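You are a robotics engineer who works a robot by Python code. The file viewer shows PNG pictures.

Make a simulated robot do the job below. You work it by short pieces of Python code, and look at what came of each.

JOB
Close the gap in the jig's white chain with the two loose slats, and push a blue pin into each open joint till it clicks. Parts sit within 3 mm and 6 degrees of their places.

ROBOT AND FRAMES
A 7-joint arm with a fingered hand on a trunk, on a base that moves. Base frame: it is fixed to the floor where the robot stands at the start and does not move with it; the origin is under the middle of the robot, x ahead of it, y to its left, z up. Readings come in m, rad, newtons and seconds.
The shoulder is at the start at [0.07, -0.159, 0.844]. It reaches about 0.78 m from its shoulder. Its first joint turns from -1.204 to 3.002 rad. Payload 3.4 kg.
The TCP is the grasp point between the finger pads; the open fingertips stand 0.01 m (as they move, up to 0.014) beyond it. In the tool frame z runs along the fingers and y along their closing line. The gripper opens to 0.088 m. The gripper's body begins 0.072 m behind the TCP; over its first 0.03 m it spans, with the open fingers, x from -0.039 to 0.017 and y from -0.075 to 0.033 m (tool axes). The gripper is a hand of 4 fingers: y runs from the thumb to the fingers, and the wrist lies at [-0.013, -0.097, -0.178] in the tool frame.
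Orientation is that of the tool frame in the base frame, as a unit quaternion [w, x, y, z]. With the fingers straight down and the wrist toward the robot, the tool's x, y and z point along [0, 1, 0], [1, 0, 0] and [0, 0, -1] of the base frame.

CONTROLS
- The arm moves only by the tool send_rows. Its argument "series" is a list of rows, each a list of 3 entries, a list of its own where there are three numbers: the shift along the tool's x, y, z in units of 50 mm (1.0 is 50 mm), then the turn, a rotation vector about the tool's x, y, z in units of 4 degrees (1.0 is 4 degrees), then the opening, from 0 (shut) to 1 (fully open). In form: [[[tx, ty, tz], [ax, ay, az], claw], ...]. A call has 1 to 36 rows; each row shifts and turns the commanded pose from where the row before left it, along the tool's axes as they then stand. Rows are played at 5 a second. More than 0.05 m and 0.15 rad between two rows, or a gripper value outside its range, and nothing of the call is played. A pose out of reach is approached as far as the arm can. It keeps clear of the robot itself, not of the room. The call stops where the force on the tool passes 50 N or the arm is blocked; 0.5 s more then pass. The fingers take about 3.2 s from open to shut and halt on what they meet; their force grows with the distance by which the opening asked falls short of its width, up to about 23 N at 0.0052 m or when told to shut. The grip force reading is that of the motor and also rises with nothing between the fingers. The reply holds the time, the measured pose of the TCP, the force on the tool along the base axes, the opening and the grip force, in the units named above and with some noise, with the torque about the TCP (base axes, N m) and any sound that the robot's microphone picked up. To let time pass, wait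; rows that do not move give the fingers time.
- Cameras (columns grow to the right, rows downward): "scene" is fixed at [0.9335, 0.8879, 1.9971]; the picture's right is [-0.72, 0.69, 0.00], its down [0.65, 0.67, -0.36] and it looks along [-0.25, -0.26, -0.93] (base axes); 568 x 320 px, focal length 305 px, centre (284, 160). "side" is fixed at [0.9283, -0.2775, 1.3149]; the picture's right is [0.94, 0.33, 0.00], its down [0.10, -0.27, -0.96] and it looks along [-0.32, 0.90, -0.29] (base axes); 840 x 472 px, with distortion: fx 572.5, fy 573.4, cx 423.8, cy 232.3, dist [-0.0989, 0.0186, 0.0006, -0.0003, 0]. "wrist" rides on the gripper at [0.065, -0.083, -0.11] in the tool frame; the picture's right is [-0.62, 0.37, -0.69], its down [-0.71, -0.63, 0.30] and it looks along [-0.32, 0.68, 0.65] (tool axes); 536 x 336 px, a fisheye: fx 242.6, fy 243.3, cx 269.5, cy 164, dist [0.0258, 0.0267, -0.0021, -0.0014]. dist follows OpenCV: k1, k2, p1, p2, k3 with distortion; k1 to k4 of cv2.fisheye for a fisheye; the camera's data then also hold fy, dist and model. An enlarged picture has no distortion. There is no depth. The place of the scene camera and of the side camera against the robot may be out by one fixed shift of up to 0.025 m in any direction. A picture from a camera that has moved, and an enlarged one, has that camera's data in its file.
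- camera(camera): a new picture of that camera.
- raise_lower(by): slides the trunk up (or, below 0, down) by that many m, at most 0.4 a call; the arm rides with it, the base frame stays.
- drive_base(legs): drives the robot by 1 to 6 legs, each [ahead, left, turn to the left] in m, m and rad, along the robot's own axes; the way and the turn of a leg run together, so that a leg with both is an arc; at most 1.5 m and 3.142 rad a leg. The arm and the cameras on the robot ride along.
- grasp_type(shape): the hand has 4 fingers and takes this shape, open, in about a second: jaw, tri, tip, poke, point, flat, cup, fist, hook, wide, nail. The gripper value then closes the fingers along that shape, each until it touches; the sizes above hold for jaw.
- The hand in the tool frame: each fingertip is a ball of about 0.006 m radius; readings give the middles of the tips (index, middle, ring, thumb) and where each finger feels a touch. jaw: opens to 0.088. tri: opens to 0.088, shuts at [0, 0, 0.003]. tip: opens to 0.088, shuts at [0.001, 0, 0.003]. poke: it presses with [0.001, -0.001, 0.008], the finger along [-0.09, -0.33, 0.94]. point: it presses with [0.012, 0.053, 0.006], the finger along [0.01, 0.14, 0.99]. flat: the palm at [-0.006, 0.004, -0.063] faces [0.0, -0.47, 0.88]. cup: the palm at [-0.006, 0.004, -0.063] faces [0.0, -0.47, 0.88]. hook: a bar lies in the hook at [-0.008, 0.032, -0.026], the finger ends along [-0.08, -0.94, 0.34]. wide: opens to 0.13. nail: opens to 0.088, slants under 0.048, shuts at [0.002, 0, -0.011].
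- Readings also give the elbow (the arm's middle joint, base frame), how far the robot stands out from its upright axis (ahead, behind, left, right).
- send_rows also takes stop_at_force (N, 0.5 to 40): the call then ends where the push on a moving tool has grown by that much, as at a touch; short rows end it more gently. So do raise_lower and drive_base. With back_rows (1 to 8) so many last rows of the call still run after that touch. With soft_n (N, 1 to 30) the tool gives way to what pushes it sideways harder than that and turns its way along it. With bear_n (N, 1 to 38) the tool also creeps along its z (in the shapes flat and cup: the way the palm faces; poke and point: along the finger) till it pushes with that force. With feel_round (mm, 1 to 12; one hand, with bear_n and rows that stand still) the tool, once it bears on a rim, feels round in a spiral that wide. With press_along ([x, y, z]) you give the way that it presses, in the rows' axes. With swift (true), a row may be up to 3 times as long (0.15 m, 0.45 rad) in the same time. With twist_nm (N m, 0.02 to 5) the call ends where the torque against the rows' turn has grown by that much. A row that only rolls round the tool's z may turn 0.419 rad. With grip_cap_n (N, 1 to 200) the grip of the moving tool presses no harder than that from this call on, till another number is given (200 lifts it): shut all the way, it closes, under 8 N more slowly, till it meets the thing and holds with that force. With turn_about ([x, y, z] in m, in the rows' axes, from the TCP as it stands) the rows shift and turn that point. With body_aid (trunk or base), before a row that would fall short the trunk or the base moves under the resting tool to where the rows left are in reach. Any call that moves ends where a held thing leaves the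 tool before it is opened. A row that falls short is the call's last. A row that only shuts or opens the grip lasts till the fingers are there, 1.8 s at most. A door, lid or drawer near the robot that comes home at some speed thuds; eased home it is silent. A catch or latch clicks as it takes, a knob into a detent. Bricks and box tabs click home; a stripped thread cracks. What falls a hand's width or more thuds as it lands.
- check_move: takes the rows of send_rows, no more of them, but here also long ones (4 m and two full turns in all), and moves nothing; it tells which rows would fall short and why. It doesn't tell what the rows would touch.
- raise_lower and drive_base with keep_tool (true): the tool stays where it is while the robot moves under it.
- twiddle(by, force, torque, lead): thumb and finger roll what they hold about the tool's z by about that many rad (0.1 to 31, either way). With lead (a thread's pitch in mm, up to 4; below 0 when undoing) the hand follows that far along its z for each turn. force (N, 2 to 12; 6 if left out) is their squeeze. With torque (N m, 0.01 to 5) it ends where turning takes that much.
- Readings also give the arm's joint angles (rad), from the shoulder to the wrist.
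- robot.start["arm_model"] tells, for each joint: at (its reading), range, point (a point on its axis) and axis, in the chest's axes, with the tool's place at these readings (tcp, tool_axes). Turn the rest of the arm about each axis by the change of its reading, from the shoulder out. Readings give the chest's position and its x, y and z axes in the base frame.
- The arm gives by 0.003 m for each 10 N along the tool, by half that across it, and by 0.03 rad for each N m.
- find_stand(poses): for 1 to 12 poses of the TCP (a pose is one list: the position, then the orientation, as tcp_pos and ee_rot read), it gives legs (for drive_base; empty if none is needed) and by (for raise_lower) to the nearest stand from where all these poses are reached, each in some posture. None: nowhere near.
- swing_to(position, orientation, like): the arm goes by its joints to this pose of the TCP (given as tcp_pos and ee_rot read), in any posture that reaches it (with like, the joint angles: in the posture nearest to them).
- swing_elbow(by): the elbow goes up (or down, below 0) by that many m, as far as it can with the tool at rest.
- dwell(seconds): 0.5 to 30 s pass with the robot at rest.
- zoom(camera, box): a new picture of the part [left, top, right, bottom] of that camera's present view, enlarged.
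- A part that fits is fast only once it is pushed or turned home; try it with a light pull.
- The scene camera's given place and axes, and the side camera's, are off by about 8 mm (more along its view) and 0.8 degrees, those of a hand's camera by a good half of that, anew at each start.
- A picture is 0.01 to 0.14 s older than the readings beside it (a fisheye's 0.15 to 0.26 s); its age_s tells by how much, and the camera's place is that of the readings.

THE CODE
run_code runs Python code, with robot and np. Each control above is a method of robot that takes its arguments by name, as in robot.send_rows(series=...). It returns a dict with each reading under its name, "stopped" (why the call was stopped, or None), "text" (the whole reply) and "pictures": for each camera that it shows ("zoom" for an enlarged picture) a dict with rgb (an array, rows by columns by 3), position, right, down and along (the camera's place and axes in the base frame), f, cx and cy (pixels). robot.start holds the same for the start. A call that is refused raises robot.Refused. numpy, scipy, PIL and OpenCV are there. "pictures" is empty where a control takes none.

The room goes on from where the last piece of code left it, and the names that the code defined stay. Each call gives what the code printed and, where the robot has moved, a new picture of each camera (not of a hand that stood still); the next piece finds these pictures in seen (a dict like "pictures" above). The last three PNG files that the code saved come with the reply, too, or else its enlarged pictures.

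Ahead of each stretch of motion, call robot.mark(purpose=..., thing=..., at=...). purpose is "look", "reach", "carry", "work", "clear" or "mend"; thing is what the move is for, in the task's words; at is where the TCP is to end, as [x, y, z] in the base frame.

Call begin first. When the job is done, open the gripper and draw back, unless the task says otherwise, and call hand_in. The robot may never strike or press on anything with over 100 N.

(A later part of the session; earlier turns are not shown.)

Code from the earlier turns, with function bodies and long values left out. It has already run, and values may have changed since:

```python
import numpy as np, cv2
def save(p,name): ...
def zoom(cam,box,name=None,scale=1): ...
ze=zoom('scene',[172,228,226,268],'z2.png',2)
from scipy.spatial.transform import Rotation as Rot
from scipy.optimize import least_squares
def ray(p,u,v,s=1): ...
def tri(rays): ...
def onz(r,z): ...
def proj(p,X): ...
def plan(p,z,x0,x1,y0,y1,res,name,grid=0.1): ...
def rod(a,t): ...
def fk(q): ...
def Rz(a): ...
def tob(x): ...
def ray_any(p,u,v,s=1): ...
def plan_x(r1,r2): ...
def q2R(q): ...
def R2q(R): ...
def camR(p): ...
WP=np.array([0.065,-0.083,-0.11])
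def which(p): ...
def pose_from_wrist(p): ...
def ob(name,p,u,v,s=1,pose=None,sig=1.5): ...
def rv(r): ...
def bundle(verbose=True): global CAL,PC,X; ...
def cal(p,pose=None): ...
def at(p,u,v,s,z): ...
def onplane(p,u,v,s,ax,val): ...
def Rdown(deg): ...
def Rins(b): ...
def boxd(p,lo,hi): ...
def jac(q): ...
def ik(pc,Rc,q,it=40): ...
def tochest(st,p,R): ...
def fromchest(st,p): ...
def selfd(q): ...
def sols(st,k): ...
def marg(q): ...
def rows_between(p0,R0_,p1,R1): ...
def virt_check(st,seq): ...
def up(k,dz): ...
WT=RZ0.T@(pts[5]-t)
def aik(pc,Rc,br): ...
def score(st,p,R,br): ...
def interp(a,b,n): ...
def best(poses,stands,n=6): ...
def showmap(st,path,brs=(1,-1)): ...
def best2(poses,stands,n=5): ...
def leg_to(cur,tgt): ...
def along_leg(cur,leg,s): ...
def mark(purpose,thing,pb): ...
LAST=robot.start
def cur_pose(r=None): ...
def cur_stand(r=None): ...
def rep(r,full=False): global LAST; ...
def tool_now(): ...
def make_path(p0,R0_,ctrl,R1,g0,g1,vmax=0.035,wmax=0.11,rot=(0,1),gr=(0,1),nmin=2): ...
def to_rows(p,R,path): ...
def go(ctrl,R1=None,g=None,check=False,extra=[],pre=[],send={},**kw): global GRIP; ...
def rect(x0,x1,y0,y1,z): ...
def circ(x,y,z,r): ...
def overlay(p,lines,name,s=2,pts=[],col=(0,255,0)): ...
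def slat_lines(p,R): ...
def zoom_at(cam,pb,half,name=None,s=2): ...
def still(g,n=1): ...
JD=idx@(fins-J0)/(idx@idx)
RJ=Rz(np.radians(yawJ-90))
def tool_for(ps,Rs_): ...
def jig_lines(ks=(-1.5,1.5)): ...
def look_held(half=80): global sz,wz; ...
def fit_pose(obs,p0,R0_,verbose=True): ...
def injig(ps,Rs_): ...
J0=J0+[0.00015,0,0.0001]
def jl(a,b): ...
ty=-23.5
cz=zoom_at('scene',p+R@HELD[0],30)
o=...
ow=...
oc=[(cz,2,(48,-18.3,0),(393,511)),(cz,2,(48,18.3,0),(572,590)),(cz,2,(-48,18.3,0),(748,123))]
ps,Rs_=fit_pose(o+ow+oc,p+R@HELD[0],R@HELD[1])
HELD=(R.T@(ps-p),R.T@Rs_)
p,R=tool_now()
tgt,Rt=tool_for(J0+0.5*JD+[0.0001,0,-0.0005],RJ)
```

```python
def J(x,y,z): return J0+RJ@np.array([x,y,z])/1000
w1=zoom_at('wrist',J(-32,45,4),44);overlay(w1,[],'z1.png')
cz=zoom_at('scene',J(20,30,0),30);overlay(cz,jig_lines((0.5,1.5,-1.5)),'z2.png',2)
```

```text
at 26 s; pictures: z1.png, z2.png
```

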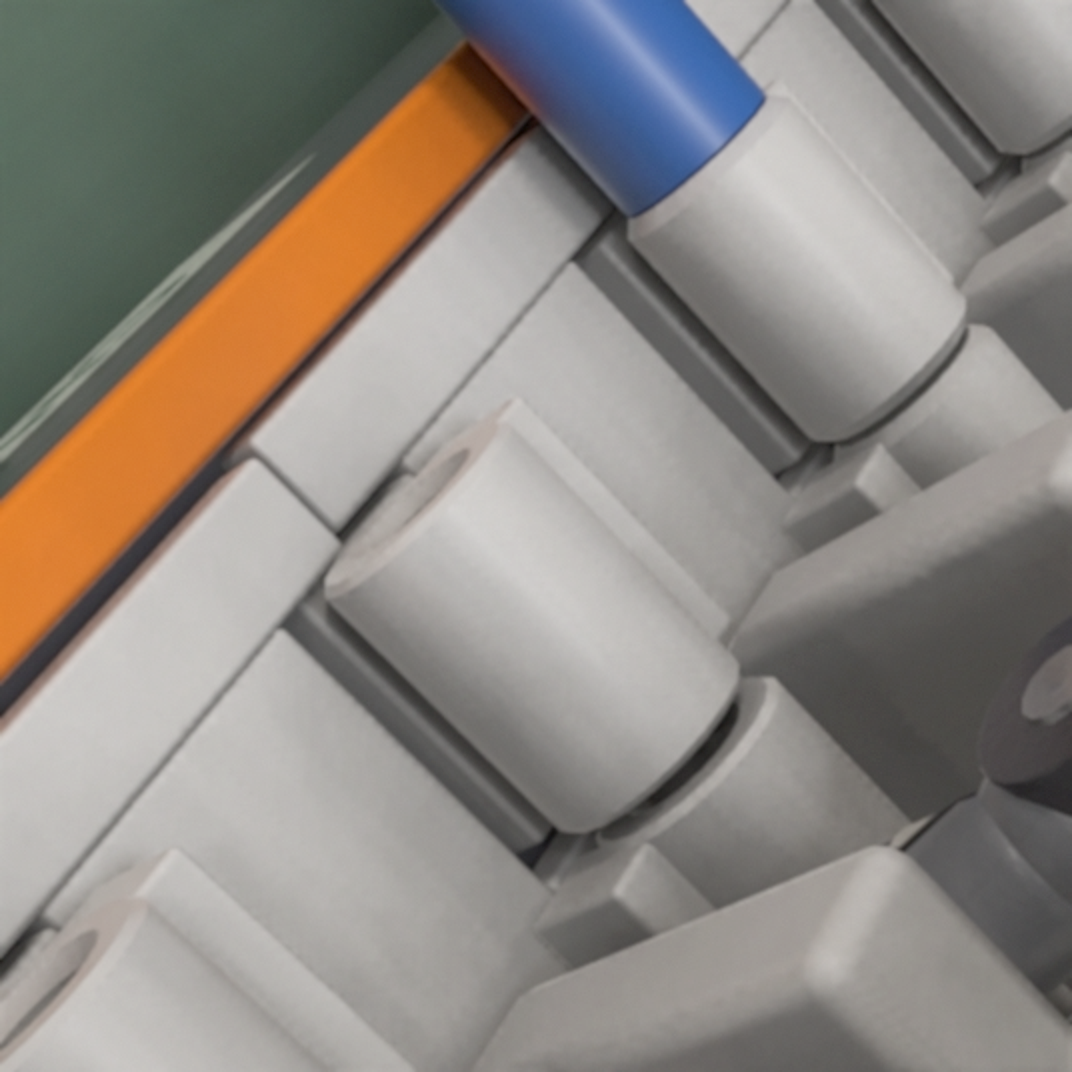

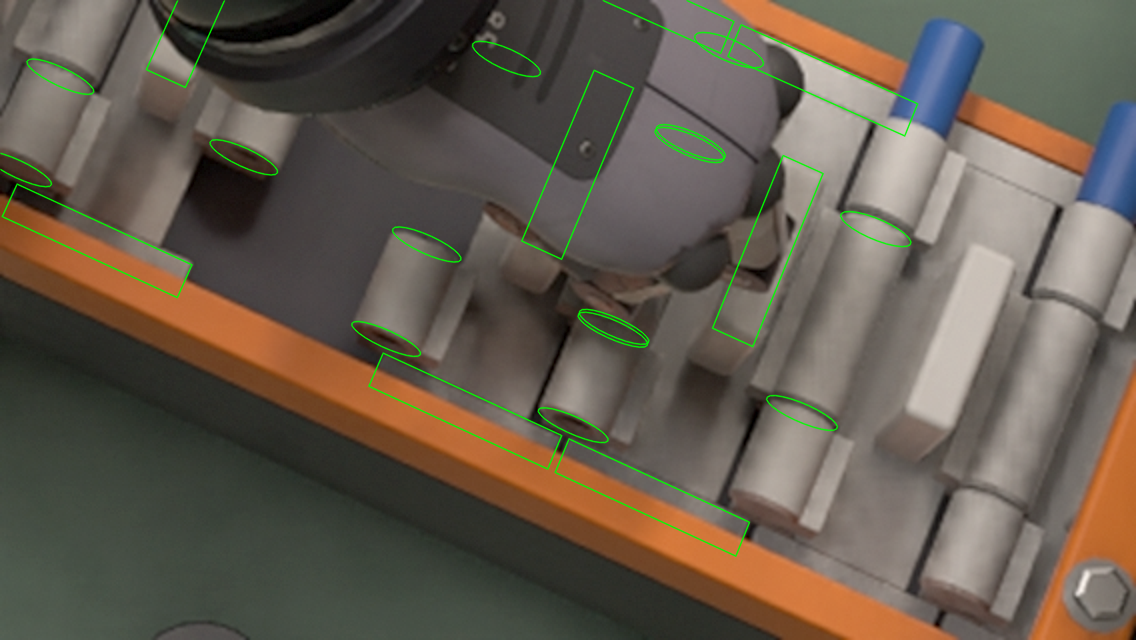

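```python
cA=np.array([at(ze,*uv,2,0.8538) for uv in [(487,118),(362,235),(634,548),(762,426)]]);l=cA[2]+cA[3]-cA[0]-cA[1]
yawA=np.degrees(np.arctan2(l[1],l[0]))-90;pA=cA.mean(0);print(pA,yawA)
def board_d(x):
    a=np.array([1.134,0.303,0.854]);e=np.array([0.148,0,0.2625]);L=np.linalg.norm(e);e=e/L
    d=x-a;return np.linalg.norm(d-np.clip(d@e,0,L)*e-np.clip(d[1],0,0.42)*np.array([0,1,0]))
def clear(path): print('board clearance cam/wrist/tcp',[round(min(board_d(p+R@o) for p,R,g in path),3) for o in (WP,WT,np.array([0,0.03,0]))])
p,R=tool_now();tgt=np.array([pA[0],pA[1],0.903])
ctrl=[[p[0],p[1],1.03],[1.0,0.33,1.04],[pA[0]-0.005,pA[1],1.0],tgt]
path=go(ctrl,Rdown(yawA),g=0.25,check=True,rot=(0.1,0.85),wmax=0.13);clear(path)
print(np.array([x[0] for x in path]).round(3))
```

```text
[1.2291 0.1911 0.8538] -19.58211593778573
24 every row is in reach
board clearance cam/wrist/tcp [np.float64(0.05), np.float64(0.144), np.float64(0.082)]
[[0.893 0.559 0.942]
 [0.895 0.556 0.965]
 [0.901 0.541 0.995]
 [0.913 0.517 1.017]
 [0.926 0.488 1.029]
 [0.94  0.459 1.034]
 [0.952 0.433 1.035]
 [0.964 0.411 1.036]
 [0.976 0.392 1.036]
 [0.989 0.374 1.036]
 [1.002 0.357 1.035]
 [1.015 0.34  1.034]
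 [1.03  0.325 1.032]
 [1.046 0.31  1.03 ]
 [1.064 0.295 1.028]
 [1.083 0.28  1.025]
 [1.106 0.265 1.021]
 [1.133 0.247 1.015]
 [1.161 0.23  1.005]
 [1.187 0.214 0.99 ]
 [1.209 0.202 0.967]
 [1.223 0.194 0.937]
 [1.228 0.191 0.914]
 [1.229 0.191 0.903]]
at 26 s; pictures: scene, wrist, side
```

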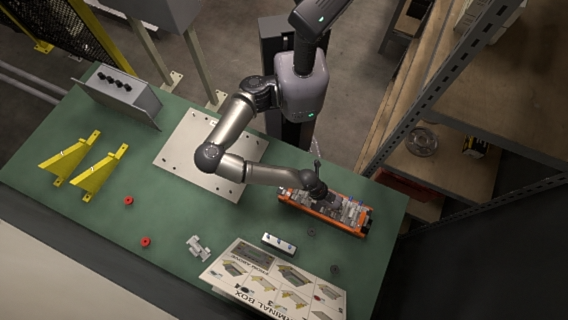

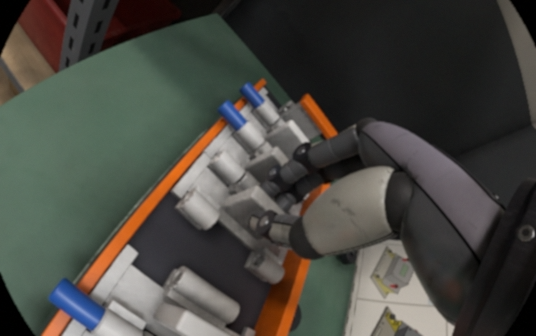

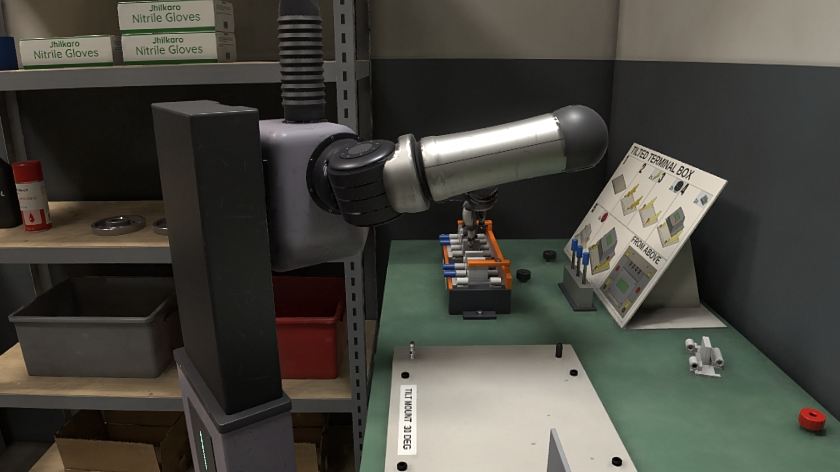

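```python
mark('clear','far loose slat',p)
r=rep(robot.send_rows(series=still(0.22,1)));GRIP=0.22
assert r['width']>0.016
mark('reach','near loose slat',[pA[0],pA[1],0.882])
r=go(ctrl,Rdown(yawA),g=0.22,rot=(0.1,0.85),wmax=0.13)
p,R=tool_now()
wz=zoom_at('wrist',pA+[0,0,0.008],66);overlay(wz,slat_lines(pA,Rz(np.radians(yawA-90))),'z1.png')
sz=zoom_at('side',pA+[-0.03,0.03,0.08],110);overlay(sz,slat_lines(pA,Rz(np.radians(yawA-90))),'z2.png',1.5,pts=list(p+np.array(LAST['fingertips'])@R.T))
cz=zoom_at('scene',p+R@WP,50,'z3.png')
```

```text
t 27.0 stopped None p [0.8941 0.5581 0.9311] F [-0.8 -0.8 -0.8] T [0.02 0.   0.  ] w 0.0202 g 0.1
  y [0.0125 0.9989 0.0462] z [-0.0198  0.0464 -0.9987] q [1.878, 0.686, 1.127, 2.122, 1.222, 0.637, -2.443] elb [0.99 0.19 1.2 ] st [ 0.567  0.279 34.962  1.137]
  tips [[0.0071, 0.015, 0.0032], [-0.0072, 0.0151, 0.0027], [-0.0205, -0.0063, -0.0484], [0.0, -0.0159, 0.0028]] {'mean force': [-0.36, 0.42, 0.82], "joints allow a turn about the tool's z of": [6.283, -0.175]}
t 32.4 stopped None p [1.2262 0.1909 0.9034] F [ 0.  -0.2 -0.5] T [ 0.01 -0.04 -0.01] w 0.0203 g 0.1
  y [ 0.9415 -0.3369  0.0014] z [ 0.0018  0.0008 -1.    ] q [2.011, 1.398, 0.899, 1.719, 0.944, 1.18, -1.679] elb [0.93 0.01 1.15] st [ 0.567  0.279 34.962  1.138]
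  tips [[0.0071, 0.015, 0.0032], [-0.0072, 0.0151, 0.0027], [-0.0205, -0.0059, -0.0468], [0.0, -0.0159, 0.0028]] {"joints allow a turn about the tool's z of": [1.92, -0.873]}
  rows 24 now [1.2259 0.1894 0.9028] err mm [-3.2 -1.7 -0.2] deg [0.05 0.03 0.  ]
at 32 s; pictures: scene, wrist, side, z1.png, z2.png, z3.png
```

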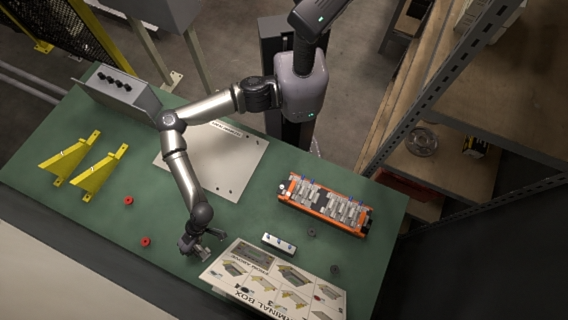

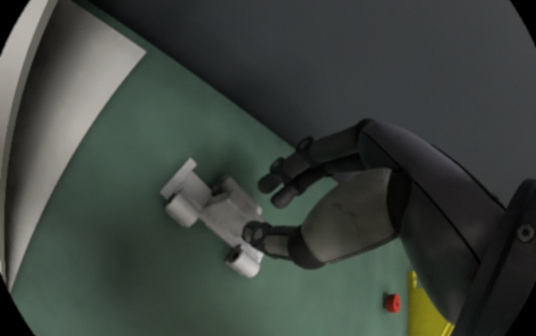

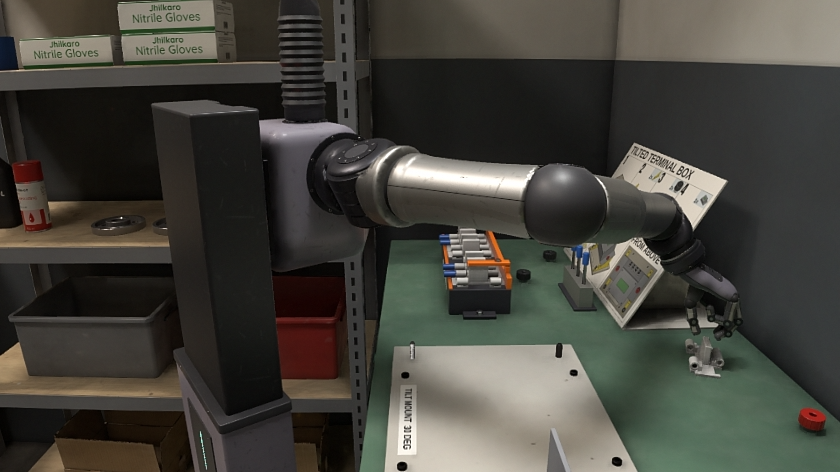

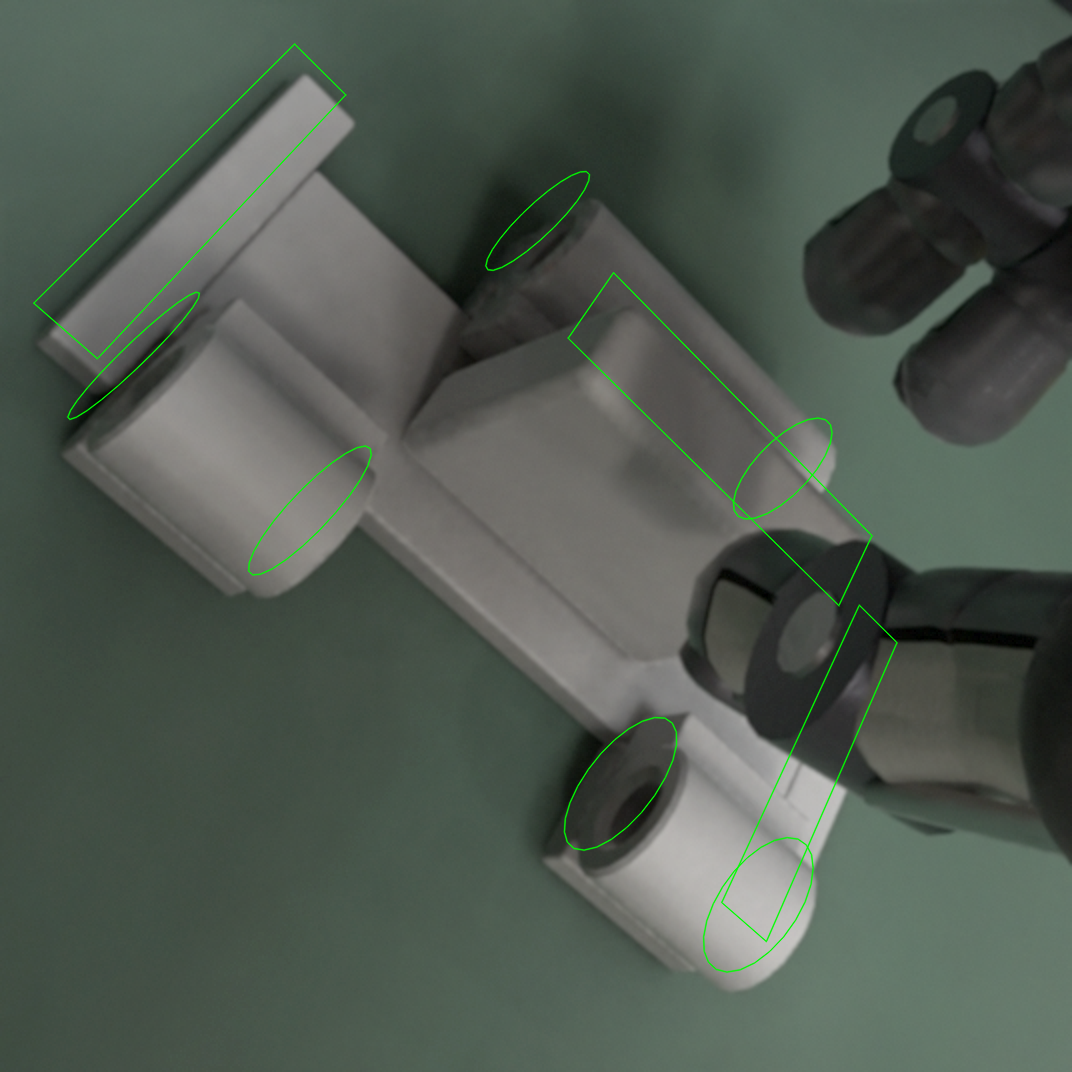

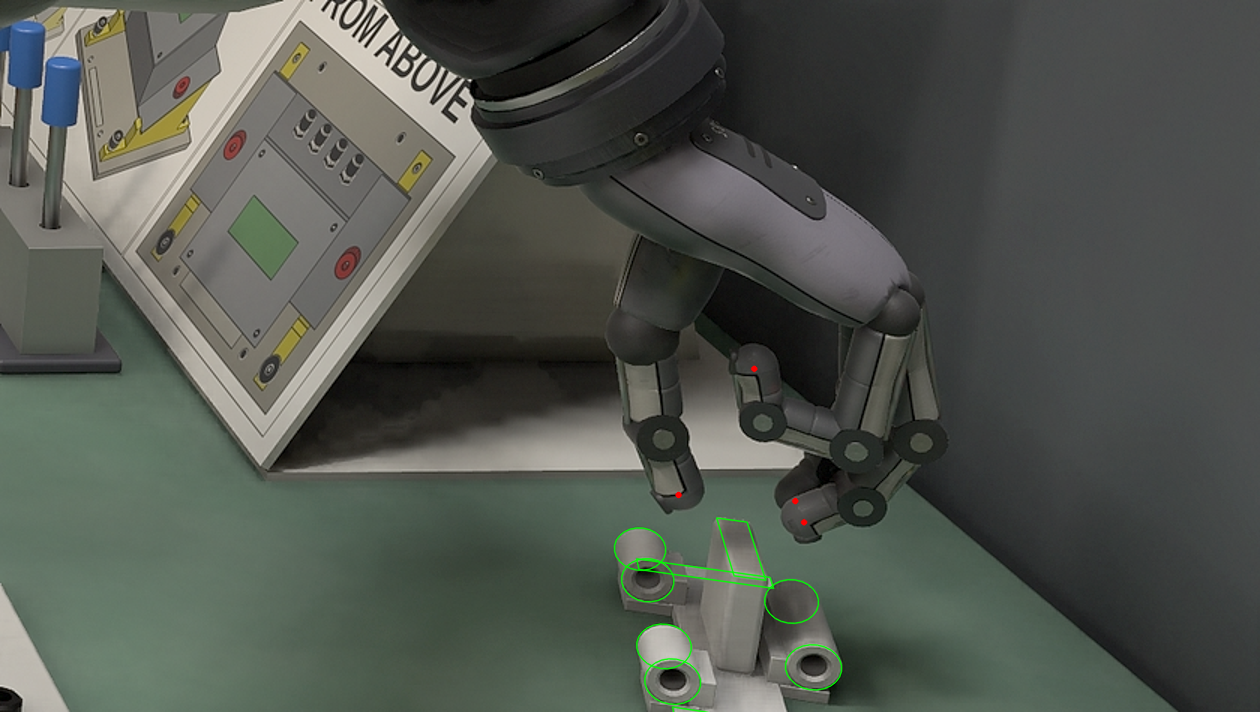

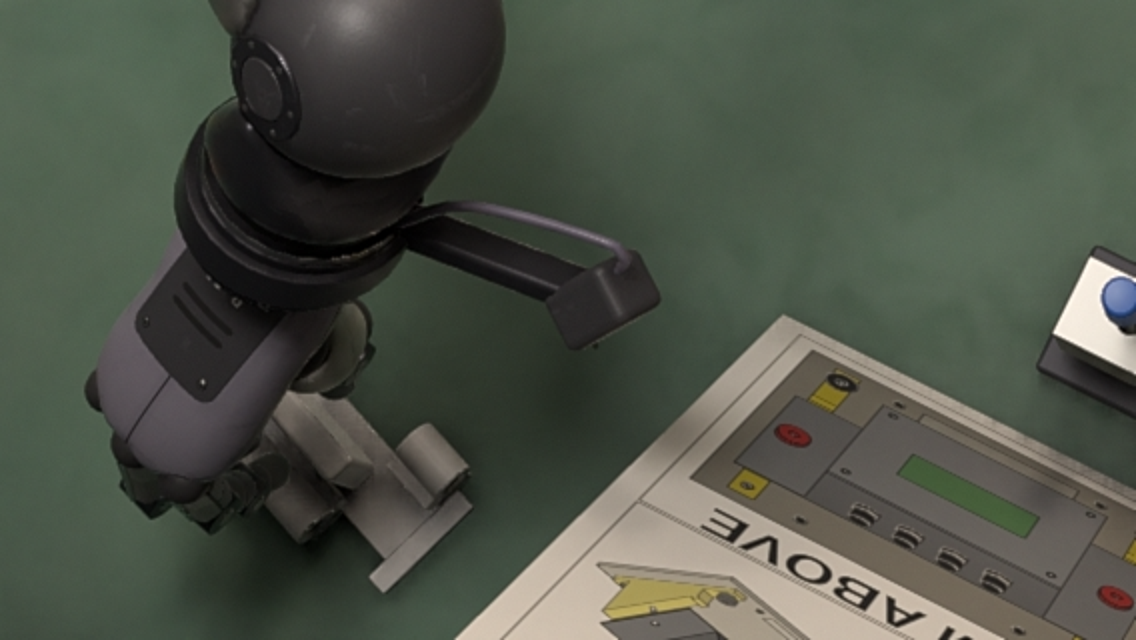

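```python
ow=[(wz,2,(-48,18.3,0),(305,74)),(wz,2,(-41,18.3,0),(355,124)),(wz,2,(-48,-18.3,0),(50,331)),(wz,2,(-40,ty,-4),(62,455)),(wz,2,(-20,ty,-4),(228,597)),(wz,2,(20,ty,-4),(542,857)),(wz,2,(40,ty,-4),(678,971))]
RA=Rz(np.radians(yawA-90))
ps,Rs_=fit_pose(ow,pA,RA);print((ps-pA)*1000,np.degrees(Rot.from_matrix(Rs_@RA.T).as_rotvec()))
print(proj(cal(cz),p+np.array([X['T:screw1'],X['T:screw2']])@R.T)*2,proj(cal(sz),p+np.array([X['T:screw1'],X['T:screw2']])@R.T)*1.5)
for n,a,b in (('T:screw1',(146,321),(810,200)),('T:screw2',(203,382),(795,167))):
    x,e=tri([ray_any(cal(cz),*map(float,a),2),ray_any(cal(sz),*map(float,b),1.5)]);print((x-p-R@X[n])*1000,e)
cj=zoom_at('scene',J(0,10,0),30);overlay(cj,jig_lines((0.5,1.5,-1.5)),'z1.png',2)
```

```text
[[-0.5, -0.2], [0.1, 0.0], [-0.6, 2.7], [-0.3, -4.1], [6.7, 0.1], [-0.6, -0.6], [-0.1, 0.9]]
[-1.8346 -2.291  -0.8638] [ 0.3279  0.9466 -0.1242]
[[143.5934 316.673 ]
 [199.4522 379.7704]] [[809.8654 203.4705]
 [794.5221 170.8707]]
[0.712  1.3883 0.4272] [np.float64(5.0718554913537134e-06), np.float64(5.071855491802946e-06)]
[0.3487 1.2601 0.6368] [np.float64(0.00030489596517382196), np.float64(0.000304895965173692)]
at 32 s; pictures: z1.png
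```

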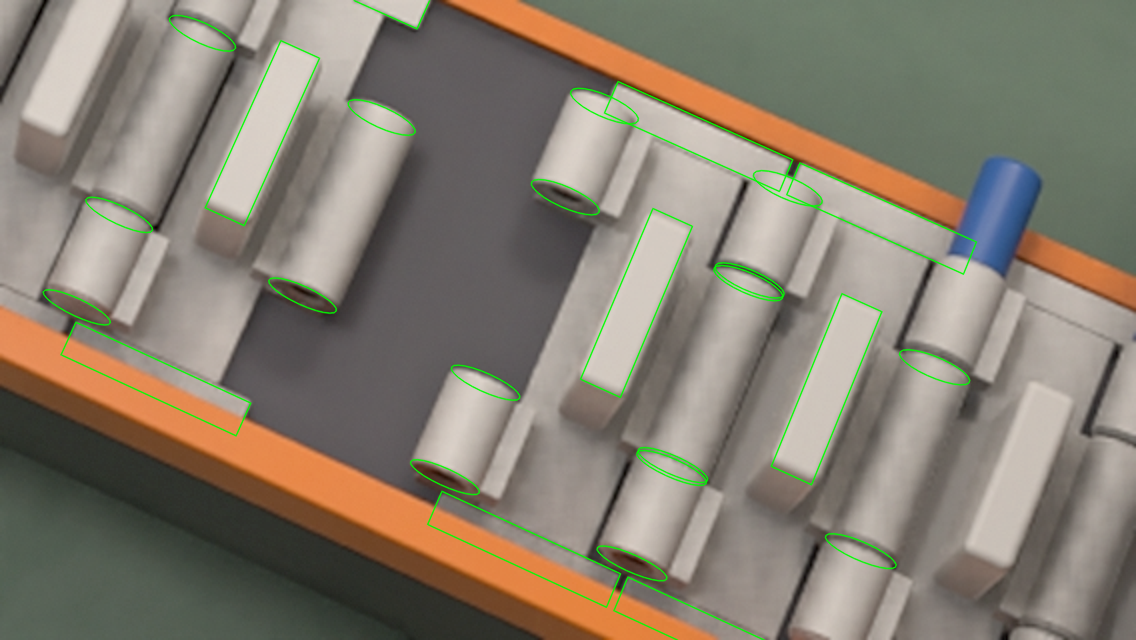

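```python
Rg=Rdown(yawA);off=np.array([-0.0012,-0.0019,-0.0007]);tgt=np.array([pA[0],pA[1],0.8812])+off
mark('reach','near loose slat',tgt)
r=go([[tgt[0],tgt[1],0.895],tgt],Rg,vmax=0.012)
assert r['stopped'] is None and abs(r['contact_force'][2])<3
r=rep(robot.send_rows(series=still(0,2),grip_cap_n=14));GRIP=0
p,R=tool_now()
wz=zoom_at('wrist',pA+[0,0,0.008],72);overlay(wz,slat_lines(pA,RA),'z1.png')
sz=zoom_at('side',pA+[0,0,0.02],70);overlay(sz,slat_lines(pA,RA),'z2.png',1.5)
```

```text
t 33.3 stopped None p [1.2285 0.191  0.8795] F [-1.   0.5 -0.4] T [-0.02 -0.   -0.01] w 0.0203 g 0.1
  y [ 0.9411 -0.3383 -0.0014] z [-0.0008  0.0018 -1.    ] q [1.962, 1.365, 0.869, 1.688, 0.927, 1.115, -1.627] elb [0.94 0.01 1.15] st [ 0.567  0.279 34.962  1.138]
  tips [[0.0071, 0.015, 0.0032], [-0.0072, 0.0151, 0.0027], [-0.0205, -0.0059, -0.0468], [0.0, -0.0159, 0.0028]] {"joints allow a turn about the tool's z of": [1.92, -0.873]}
  rows 2 now [1.2293 0.1915 0.8781] err mm [ 1.4  2.3 -2.4] deg [ 0.18 -0.06  0.04]
t 35.1 stopped None p [1.2286 0.1908 0.8794] F [ 0.8 -0.4  0.3] T [ 0.   -0.02  0.01] w 0.0054 g 13.8
  y [ 0.9415 -0.3369  0.0014] z [ 0.0028  0.0035 -1.    ] q [1.962, 1.365, 0.867, 1.688, 0.925, 1.114, -1.627] elb [0.94 0.01 1.15] st [ 0.567  0.279 34.962  1.138]
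  tips [[0.0059, 0.0073, 0.0033], [-0.0071, 0.0078, 0.0033], [-0.0214, -0.0058, -0.0512], [-0.0002, -0.0105, 0.0022]] {'mean force': [0.24, -0.17, 0.28], 'touch': [[0.0058, 0.0038, 0.0026], [-0.0068, 0.0032, 0.0029], None, [-0.0007, -0.0064, 0.0021]], "joints allow a turn about the tool's z of": [1.92, -0.873]}
at 35 s; pictures: scene, wrist, side, z1.png, z2.png
```

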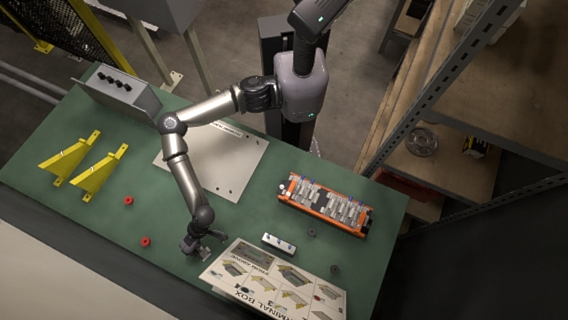

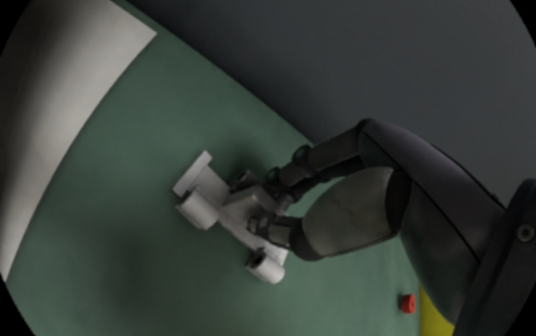

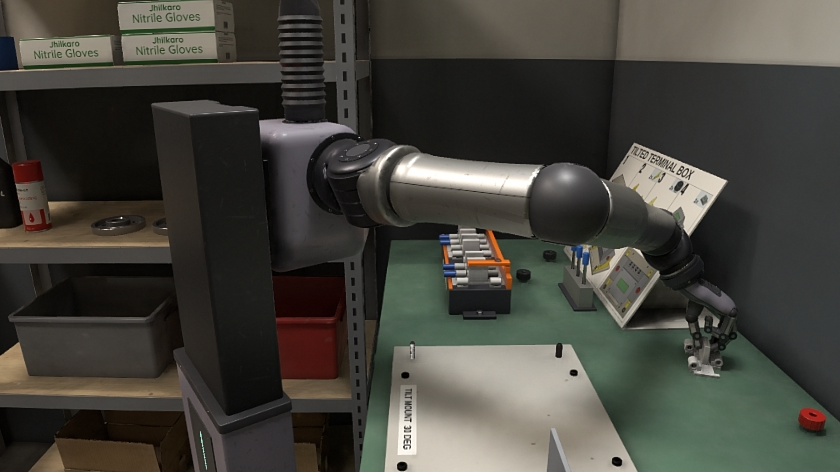

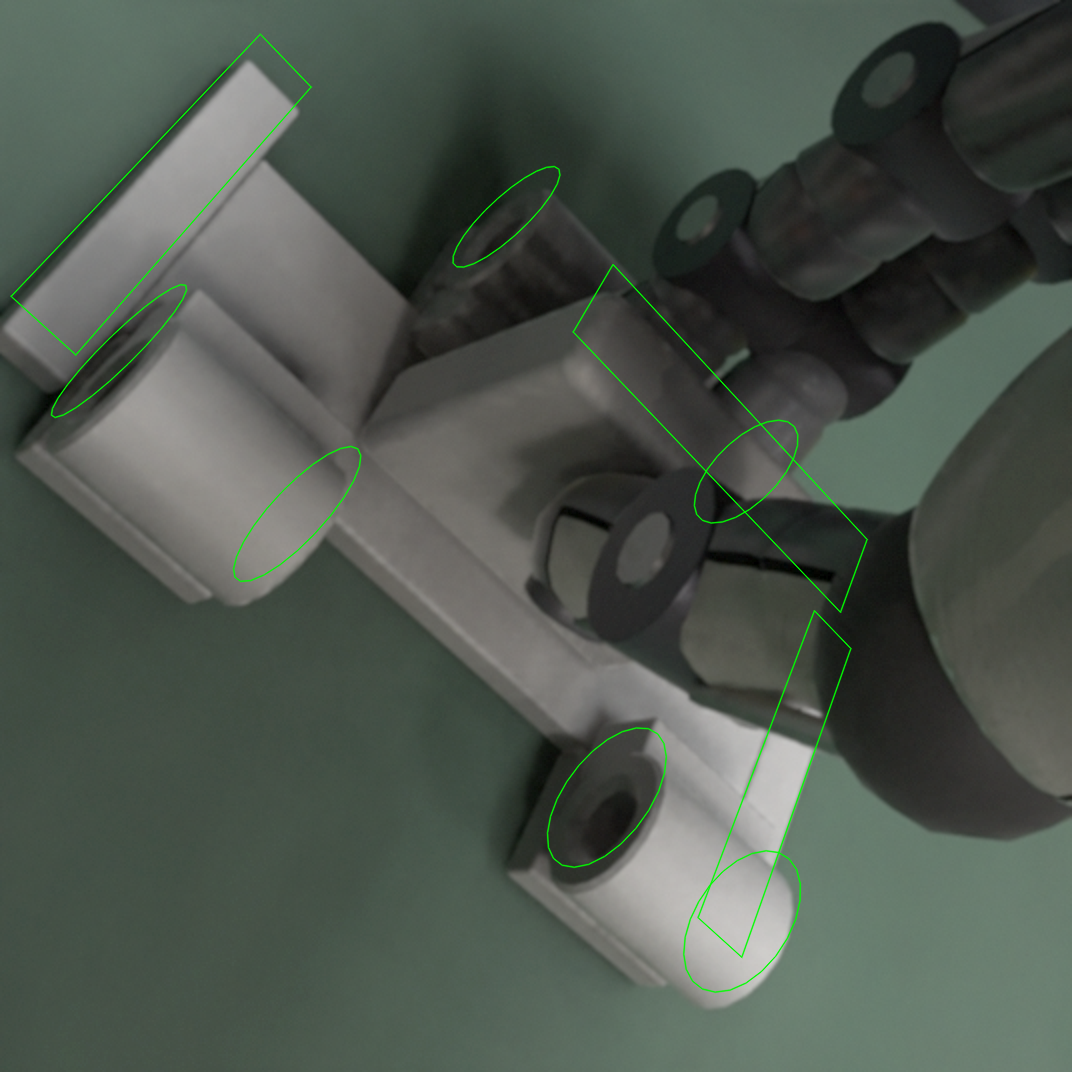

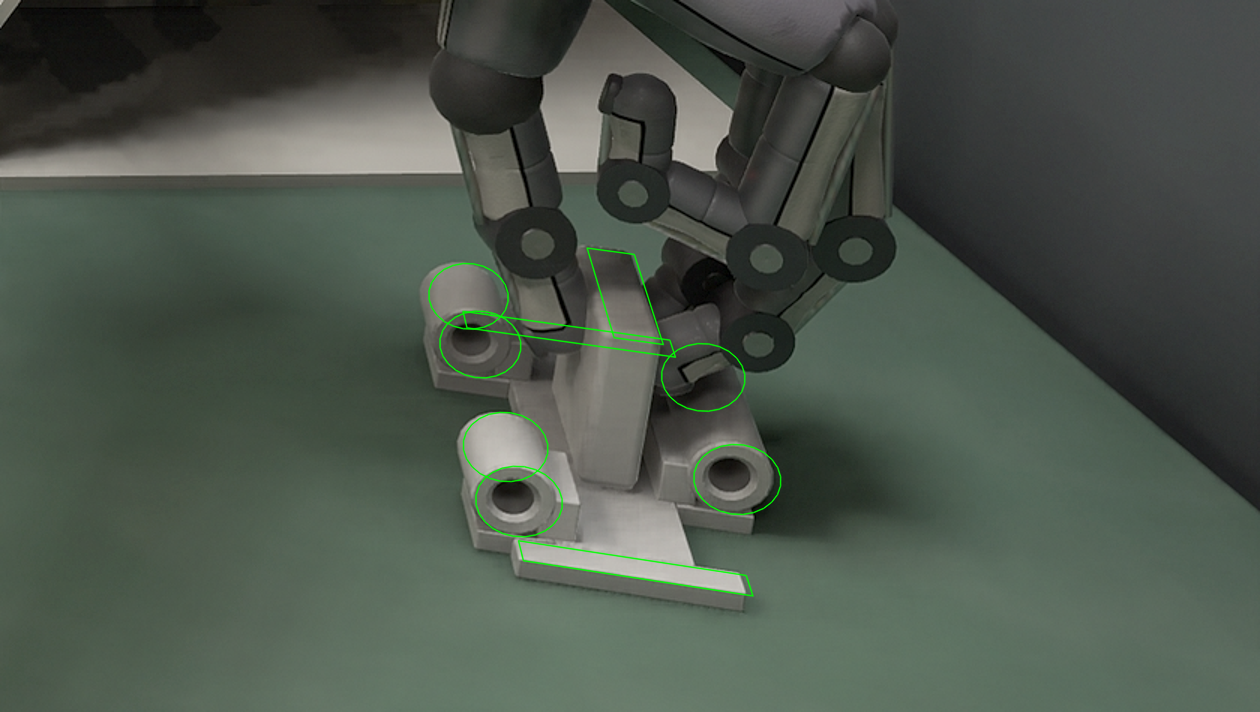

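```python
ow=[(wz,2,(-48,18.3,0),(249,59)),(wz,2,(-41,18.3,0),(300,111)),(wz,2,(-48,-18.3,0),(1,327)),(wz,2,(-40,ty,-4),(15,455)),(wz,2,(-20,ty,-4),(189,603)),(wz,2,(20,ty,-4),(508,869)),(wz,2,(40,ty,-4),(645,987))]
ps,Rs_=fit_pose(ow,pA,RA);HELD=(R.T@(ps-p),R.T@Rs_);print(HELD[0],np.degrees(Rot.from_matrix(Rs_@RA.T).as_rotvec()))
def inslat(z,uv,s,x,p0,R0_):
    o,d=ray_any(cal(z),*map(float,uv),s);o=R0_.T@(o-p0);d=R0_.T@d;return (o+d*(x/1000-o[0])/d[0])*1000
pA2=pA+RA@[0,-0.0009,0]
for x in (14,16,18): print('DIP',inslat(sz,(758,343),1.5,x,pA2,RA),'PIP',inslat(sz,(853,250),1.5,x+4,pA2,RA),'ringPIP',inslat(sz,(766,258),1.5,x+18,pA2,RA))
print('thumb IP',inslat(sz,(537,243),1.5,9,pA2,RA))
for nm,uv in (('index DIP',(699,219)),('index PIP',(888,80))):
    for x in (-12,-15,-18): print(nm,inslat(wz,uv,2,x,ps,Rs_))
```

```text
[[-0.3, 0.1], [0.4, 0.3], [-0.6, 0.7], [-0.9, -3.5], [4.7, 0.7], [-0.7, 0.6], [0.1, -0.6]]
[-0.0014 -0.002   0.0248] [-0.3155  0.6483  0.3472]
DIP [14.     20.6756 31.9399] PIP [18.     32.0179 54.303 ] ringPIP [32.     15.704  57.0398]
DIP [16.     20.2381 32.9067] PIP [20.     31.5518 55.2222] ringPIP [34.     15.2689 57.9678]
DIP [18.     19.8005 33.8736] PIP [22.     31.0857 56.1413] ringPIP [36.     14.8338 58.8957]
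thumb IP [  9.     -16.3119  43.2837]
index DIP [-12.      19.9463  28.8021]
index DIP [-15.      14.2455  34.4238]
index DIP [-18.       8.5447  40.0454]
index PIP [-12.      30.0983  47.8644]
index PIP [-15.      23.8124  52.3873]
index PIP [-18.      17.5264  56.9103]
at 35 s; pictures: none, as the robot has not moved
```

```python
HELD=(np.array([-0.0014,-0.0015,0.0252]),R.T@RA)
tgt,Rt=tool_for(J0-0.5*JD+[-0.0005,0,0.0265],RJ)
ctrl=[[p[0]-0.003,p[1],0.99],[1.0,0.33,1.04],[tgt[0],tgt[1],1.035],tgt]
mark('carry','near loose slat',tool_for(J0-0.5*JD,RJ)[0])
path=make_path(p,R,ctrl,Rt,0,0,rot=(0.15,0.88),wmax=0.12,vmax=0.032);clear(path)
r=go(ctrl,Rt,rot=(0.15,0.88),wmax=0.12,vmax=0.032)
def jig_lines(ks=(-1.5,0.5)): return sum([slat_lines(J0+k*JD,RJ) for k in ks],[])
def look3():
    global wz,sz,cz,p,R
    p,R=tool_now();ps=p+R@HELD[0];injig(ps,R@HELD[1])
    wz=zoom_at('wrist',ps+[-0.016,-0.008,0],84);overlay(wz,[],'z1.png')
    sz=zoom_at('side',ps,38);overlay(sz,[],'z2.png',1.5)
    cz=zoom_at('scene',ps,28);overlay(cz,[],'z3.png',2)
look3()
```

```text
board clearance cam/wrist/tcp [np.float64(0.044), np.float64(0.139), np.float64(0.077)]
t 41.0 stopped None p [0.8943 0.5262 0.9565] F [-0.3 -0.8 -0.5] T [0.   0.   0.01] w 0.005 g 13.9
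  y [ 0.012   0.9999 -0.0019] z [-0.0125 -0.0017 -0.9999] q [2.032, 0.768, 1.075, 2.217, 1.375, 0.672, -2.525] elb [0.98 0.16 1.22] st [ 0.567  0.279 34.962  1.138]
  tips [[0.0079, 0.0069, 0.0039], [-0.0071, 0.0078, 0.0033], [-0.0213, -0.0028, -0.0546], [-0.0002, -0.0105, 0.0022]] {'touch': [[0.0076, 0.0037, 0.0025], [-0.0072, 0.0045, 0.0029], None, [0.0005, -0.0057, 0.0021]], "joints allow a turn about the tool's z of": [6.283, -0.175]}
  rows 26 now [0.8942 0.5274 0.9563] err mm [1.5 3.2 0.9] deg [ 0.08  0.33 -0.39]
in jig frame [  0.88 -15.8   27.36] [ 0.08  0.33 -0.39]
at 41 s; pictures: scene, wrist, side, z1.png, z2.png, z3.png
```

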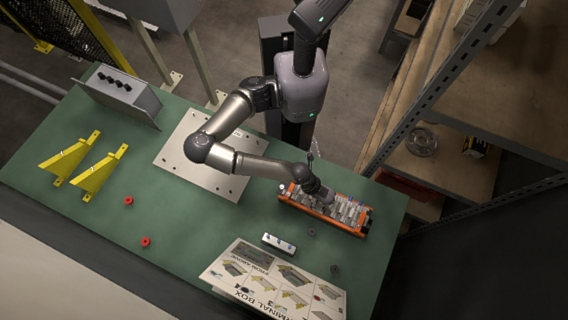

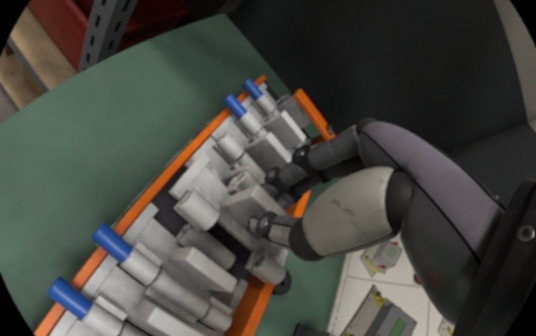

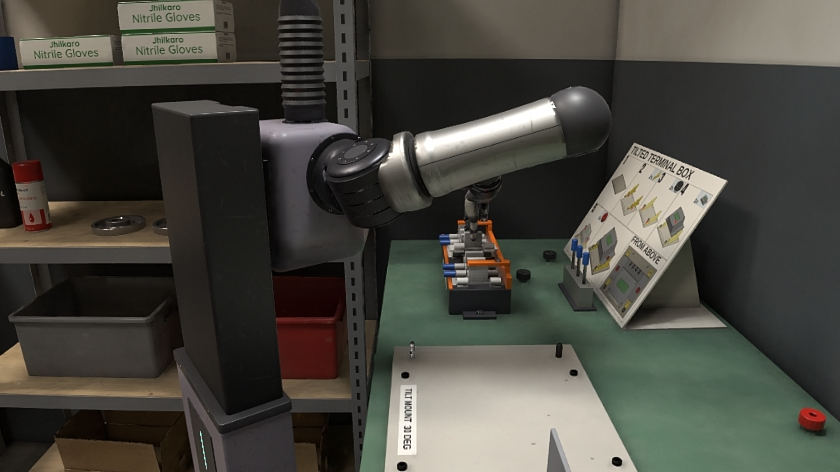

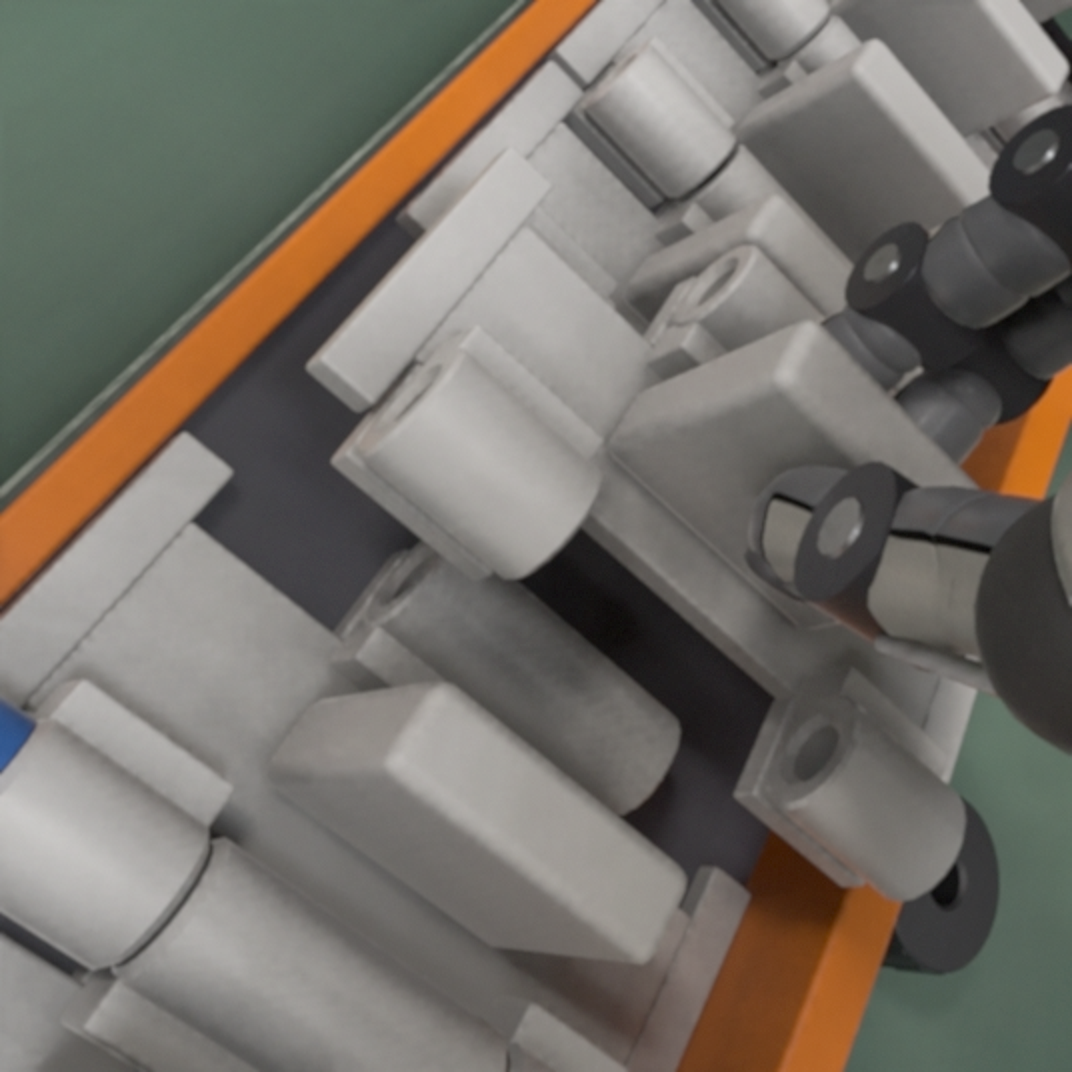

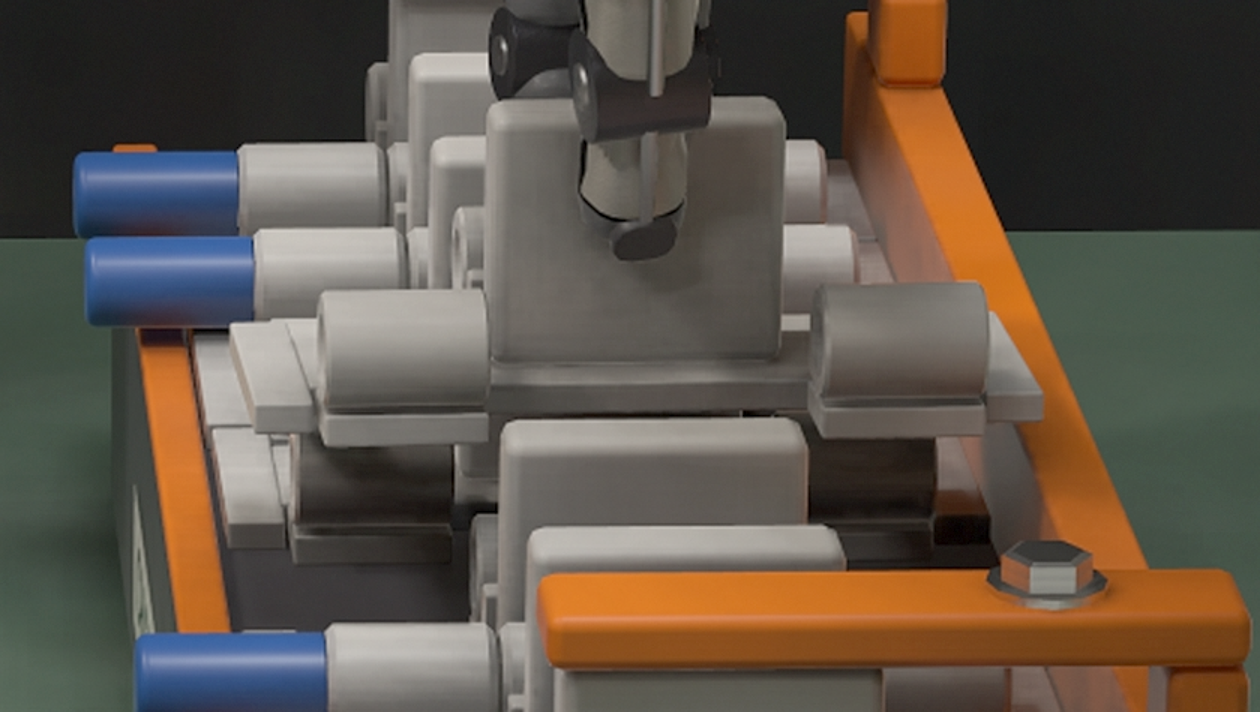

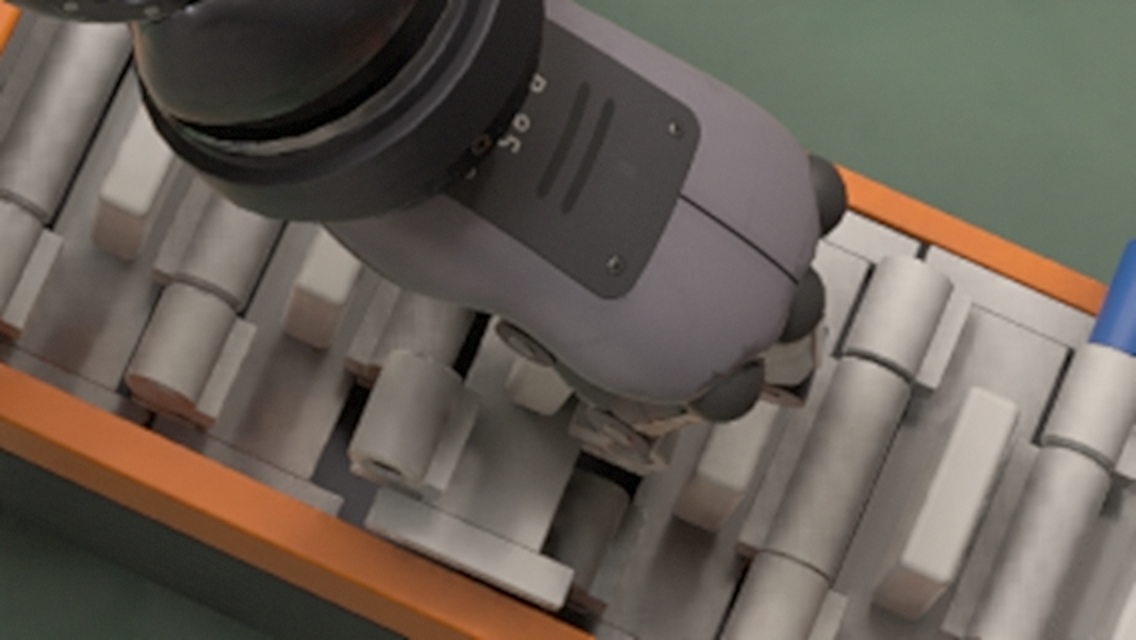

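```python
_cal=cal
def cal(p,pose=None): return p['fixed'] if 'fixed' in p else _cal(p,pose)
def fix_wrist(w,obs,s=2):
    w.pop('fixed',None);tp,tR=pose_from_wrist(w)
    def res(x):
        c=_cal(w,(tp+x[:3],rv(x[3:])@tR));return np.concatenate([(proj(c,P_)[0]*s-uv)/2 for P_,uv in obs]+[x[:3]/0.0015,x[3:]/0.003])
    so=least_squares(res,np.zeros(6),x_scale=0.001);x=so.x
    print('wrist fix mm',(tob(x[:3])*1000).round(2),np.degrees(tob(x[3:])).round(2),(res(x)[:-6]*2).round(1).tolist())
    w['fixed']=_cal(w,(tp+x[:3],rv(x[3:])@tR));return (tp+x[:3],rv(x[3:])@tR)
def JS(k,x,y,z): return J(x,y,z)+k*JD
fix_wrist(wz,[(JS(-1.5,-48,18.3,0),(183,430)),(JS(-1.5,-41,18.3,0),(234,471)),(JS(-1.5,41,18.3,0),(716,867)),(JS(-1.5,48,18.3,0),(750,895)),(JS(1.5,-48,-18.3,0),(557,47))])
o=[(sz,1.5,(-48,18.3,0),(230,323)),(sz,1.5,(-48,-18.3,0),(255,404)),(sz,1.5,(48,-18.3,0),(1044,391)),(sz,1.5,(48,-18.3,-4),(1042,421)),
(sz,1.5,(-40,ty,-4),(324,446)),(sz,1.5,(-20,ty,-4),(487,443)),(sz,1.5,(20,ty,-4),(820,438)),(sz,1.5,(40,ty,-4),(984,435))]
ow=[(wz,2,(-48,-18.3,0),(319,356)),(wz,2,(-48,-18.3,-4),(305,368)),(wz,2,(-48,18.3,0),(511,145)),(wz,2,(-41,18.3,0),(552,186)),(wz,2,(-40,ty,-4),(331,461)),(wz,2,(-20,ty,-4),(473,580)),(wz,2,(20,ty,-4),(734,794)),(wz,2,(40,ty,-4),(846,888))]
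oc=[(cz,2,(48,-18.3,0),(368,519)),(cz,2,(48,18.3,0),(559,606))]
ps,Rs_=fit_pose(o+ow+oc,p+R@HELD[0],R@HELD[1]);injig(ps,Rs_)
ob_=[(sz,1.5,(-48,-18.3,0),(228,523)),(sz,1.5,(-40,ty,-4),(294,565)),(sz,1.5,(-20,ty,-4),(450,562)),(sz,1.5,(40,ty,-4),(931,558)),(sz,1.5,(48,-18.3,0),(990,515)),(wz,2,(-48,-18.3,0),(406,207)),(wz,2,(-48,18.3,0),(551,58))]
injig(*fit_pose(ob_,J0+0.5*JD,RJ))
```

```text
wrist fix mm [0.62 0.25 0.04] [-0.1  -0.12  0.09] [0.6, -0.3, -1.0, -0.8, 0.8, -0.2, 1.4, 0.2, -1.8, 1.6]
[[5.5, 0.4], [-0.6, -0.8], [1.2, -1.5], [2.6, 0.3], [-0.6, -0.3], [1.9, -0.2], [-0.4, -0.9], [0.8, -0.8], [-1.3, 1.7], [-4.4, 0.8], [-0.6, -1.8], [0.3, -1.4], [-1.5, -2.7], [3.1, -0.1], [-2.5, -2.1], [-2.6, -3.2], [-6.9, 1.8], [-4.6, 5.3]]
in jig frame [  1.54 -16.79  27.52] [-3.06 -0.51  0.43]
[[-1.0, -0.8], [-1.2, -0.1], [2.4, 1.3], [-0.3, 0.3], [-0.2, -0.6], [0.7, 0.5], [-0.1, 0.3]]
in jig frame [ 0.63 19.46 -0.42] [-1.27 -0.24 -0.05]
at 41 s; pictures: none, as the robot has not moved
```

```python
HELD=(R.T@(ps-p),R.T@Rs_)
tgt,Rt=tool_for(J(-0.35,-19.0,20.0),RJ)
r=go([[tgt[0],tgt[1],p[2]-0.001],[tgt[0],tgt[1],p[2]-0.004],tgt],Rt,vmax=0.004,rot=(0,0.6),wmax=0.04,nmin=4)
look3()
```

```text
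t 42.1 stopped None p [0.8936 0.5226 0.9505] F [-0.4 -0.2 -0.4] T [-0.01  0.    0.01] w 0.005 g 14.0
  y [0.0144 0.9985 0.0537] z [-0.0163  0.0539 -0.9984] q [2.005, 0.813, 1.059, 2.257, 1.267, 0.625, -2.468] elb [0.99 0.15 1.21] st [ 0.567  0.279 34.962  1.138]
  tips [[0.0079, 0.0069, 0.0039], [-0.0048, 0.0082, 0.0025], [-0.0212, -0.0033, -0.0561], [-0.0002, -0.0105, 0.0022]] {'touch': [[0.0077, 0.0041, 0.0036], [-0.0074, 0.0037, 0.0037], None, [-0.001, -0.0059, 0.0018]], "joints allow a turn about the tool's z of": [5.934, -0.175]}
  rows 4 now [0.8924 0.5234 0.9502] err mm [-0.1 -0.4  1.4] deg [ 0.07 -0.04  0.31]
in jig frame [ -0.41 -19.39  21.36] [ 0.07 -0.04  0.31]
at 42 s; pictures: scene, wrist, side, z1.png, z2.png, z3.png
```

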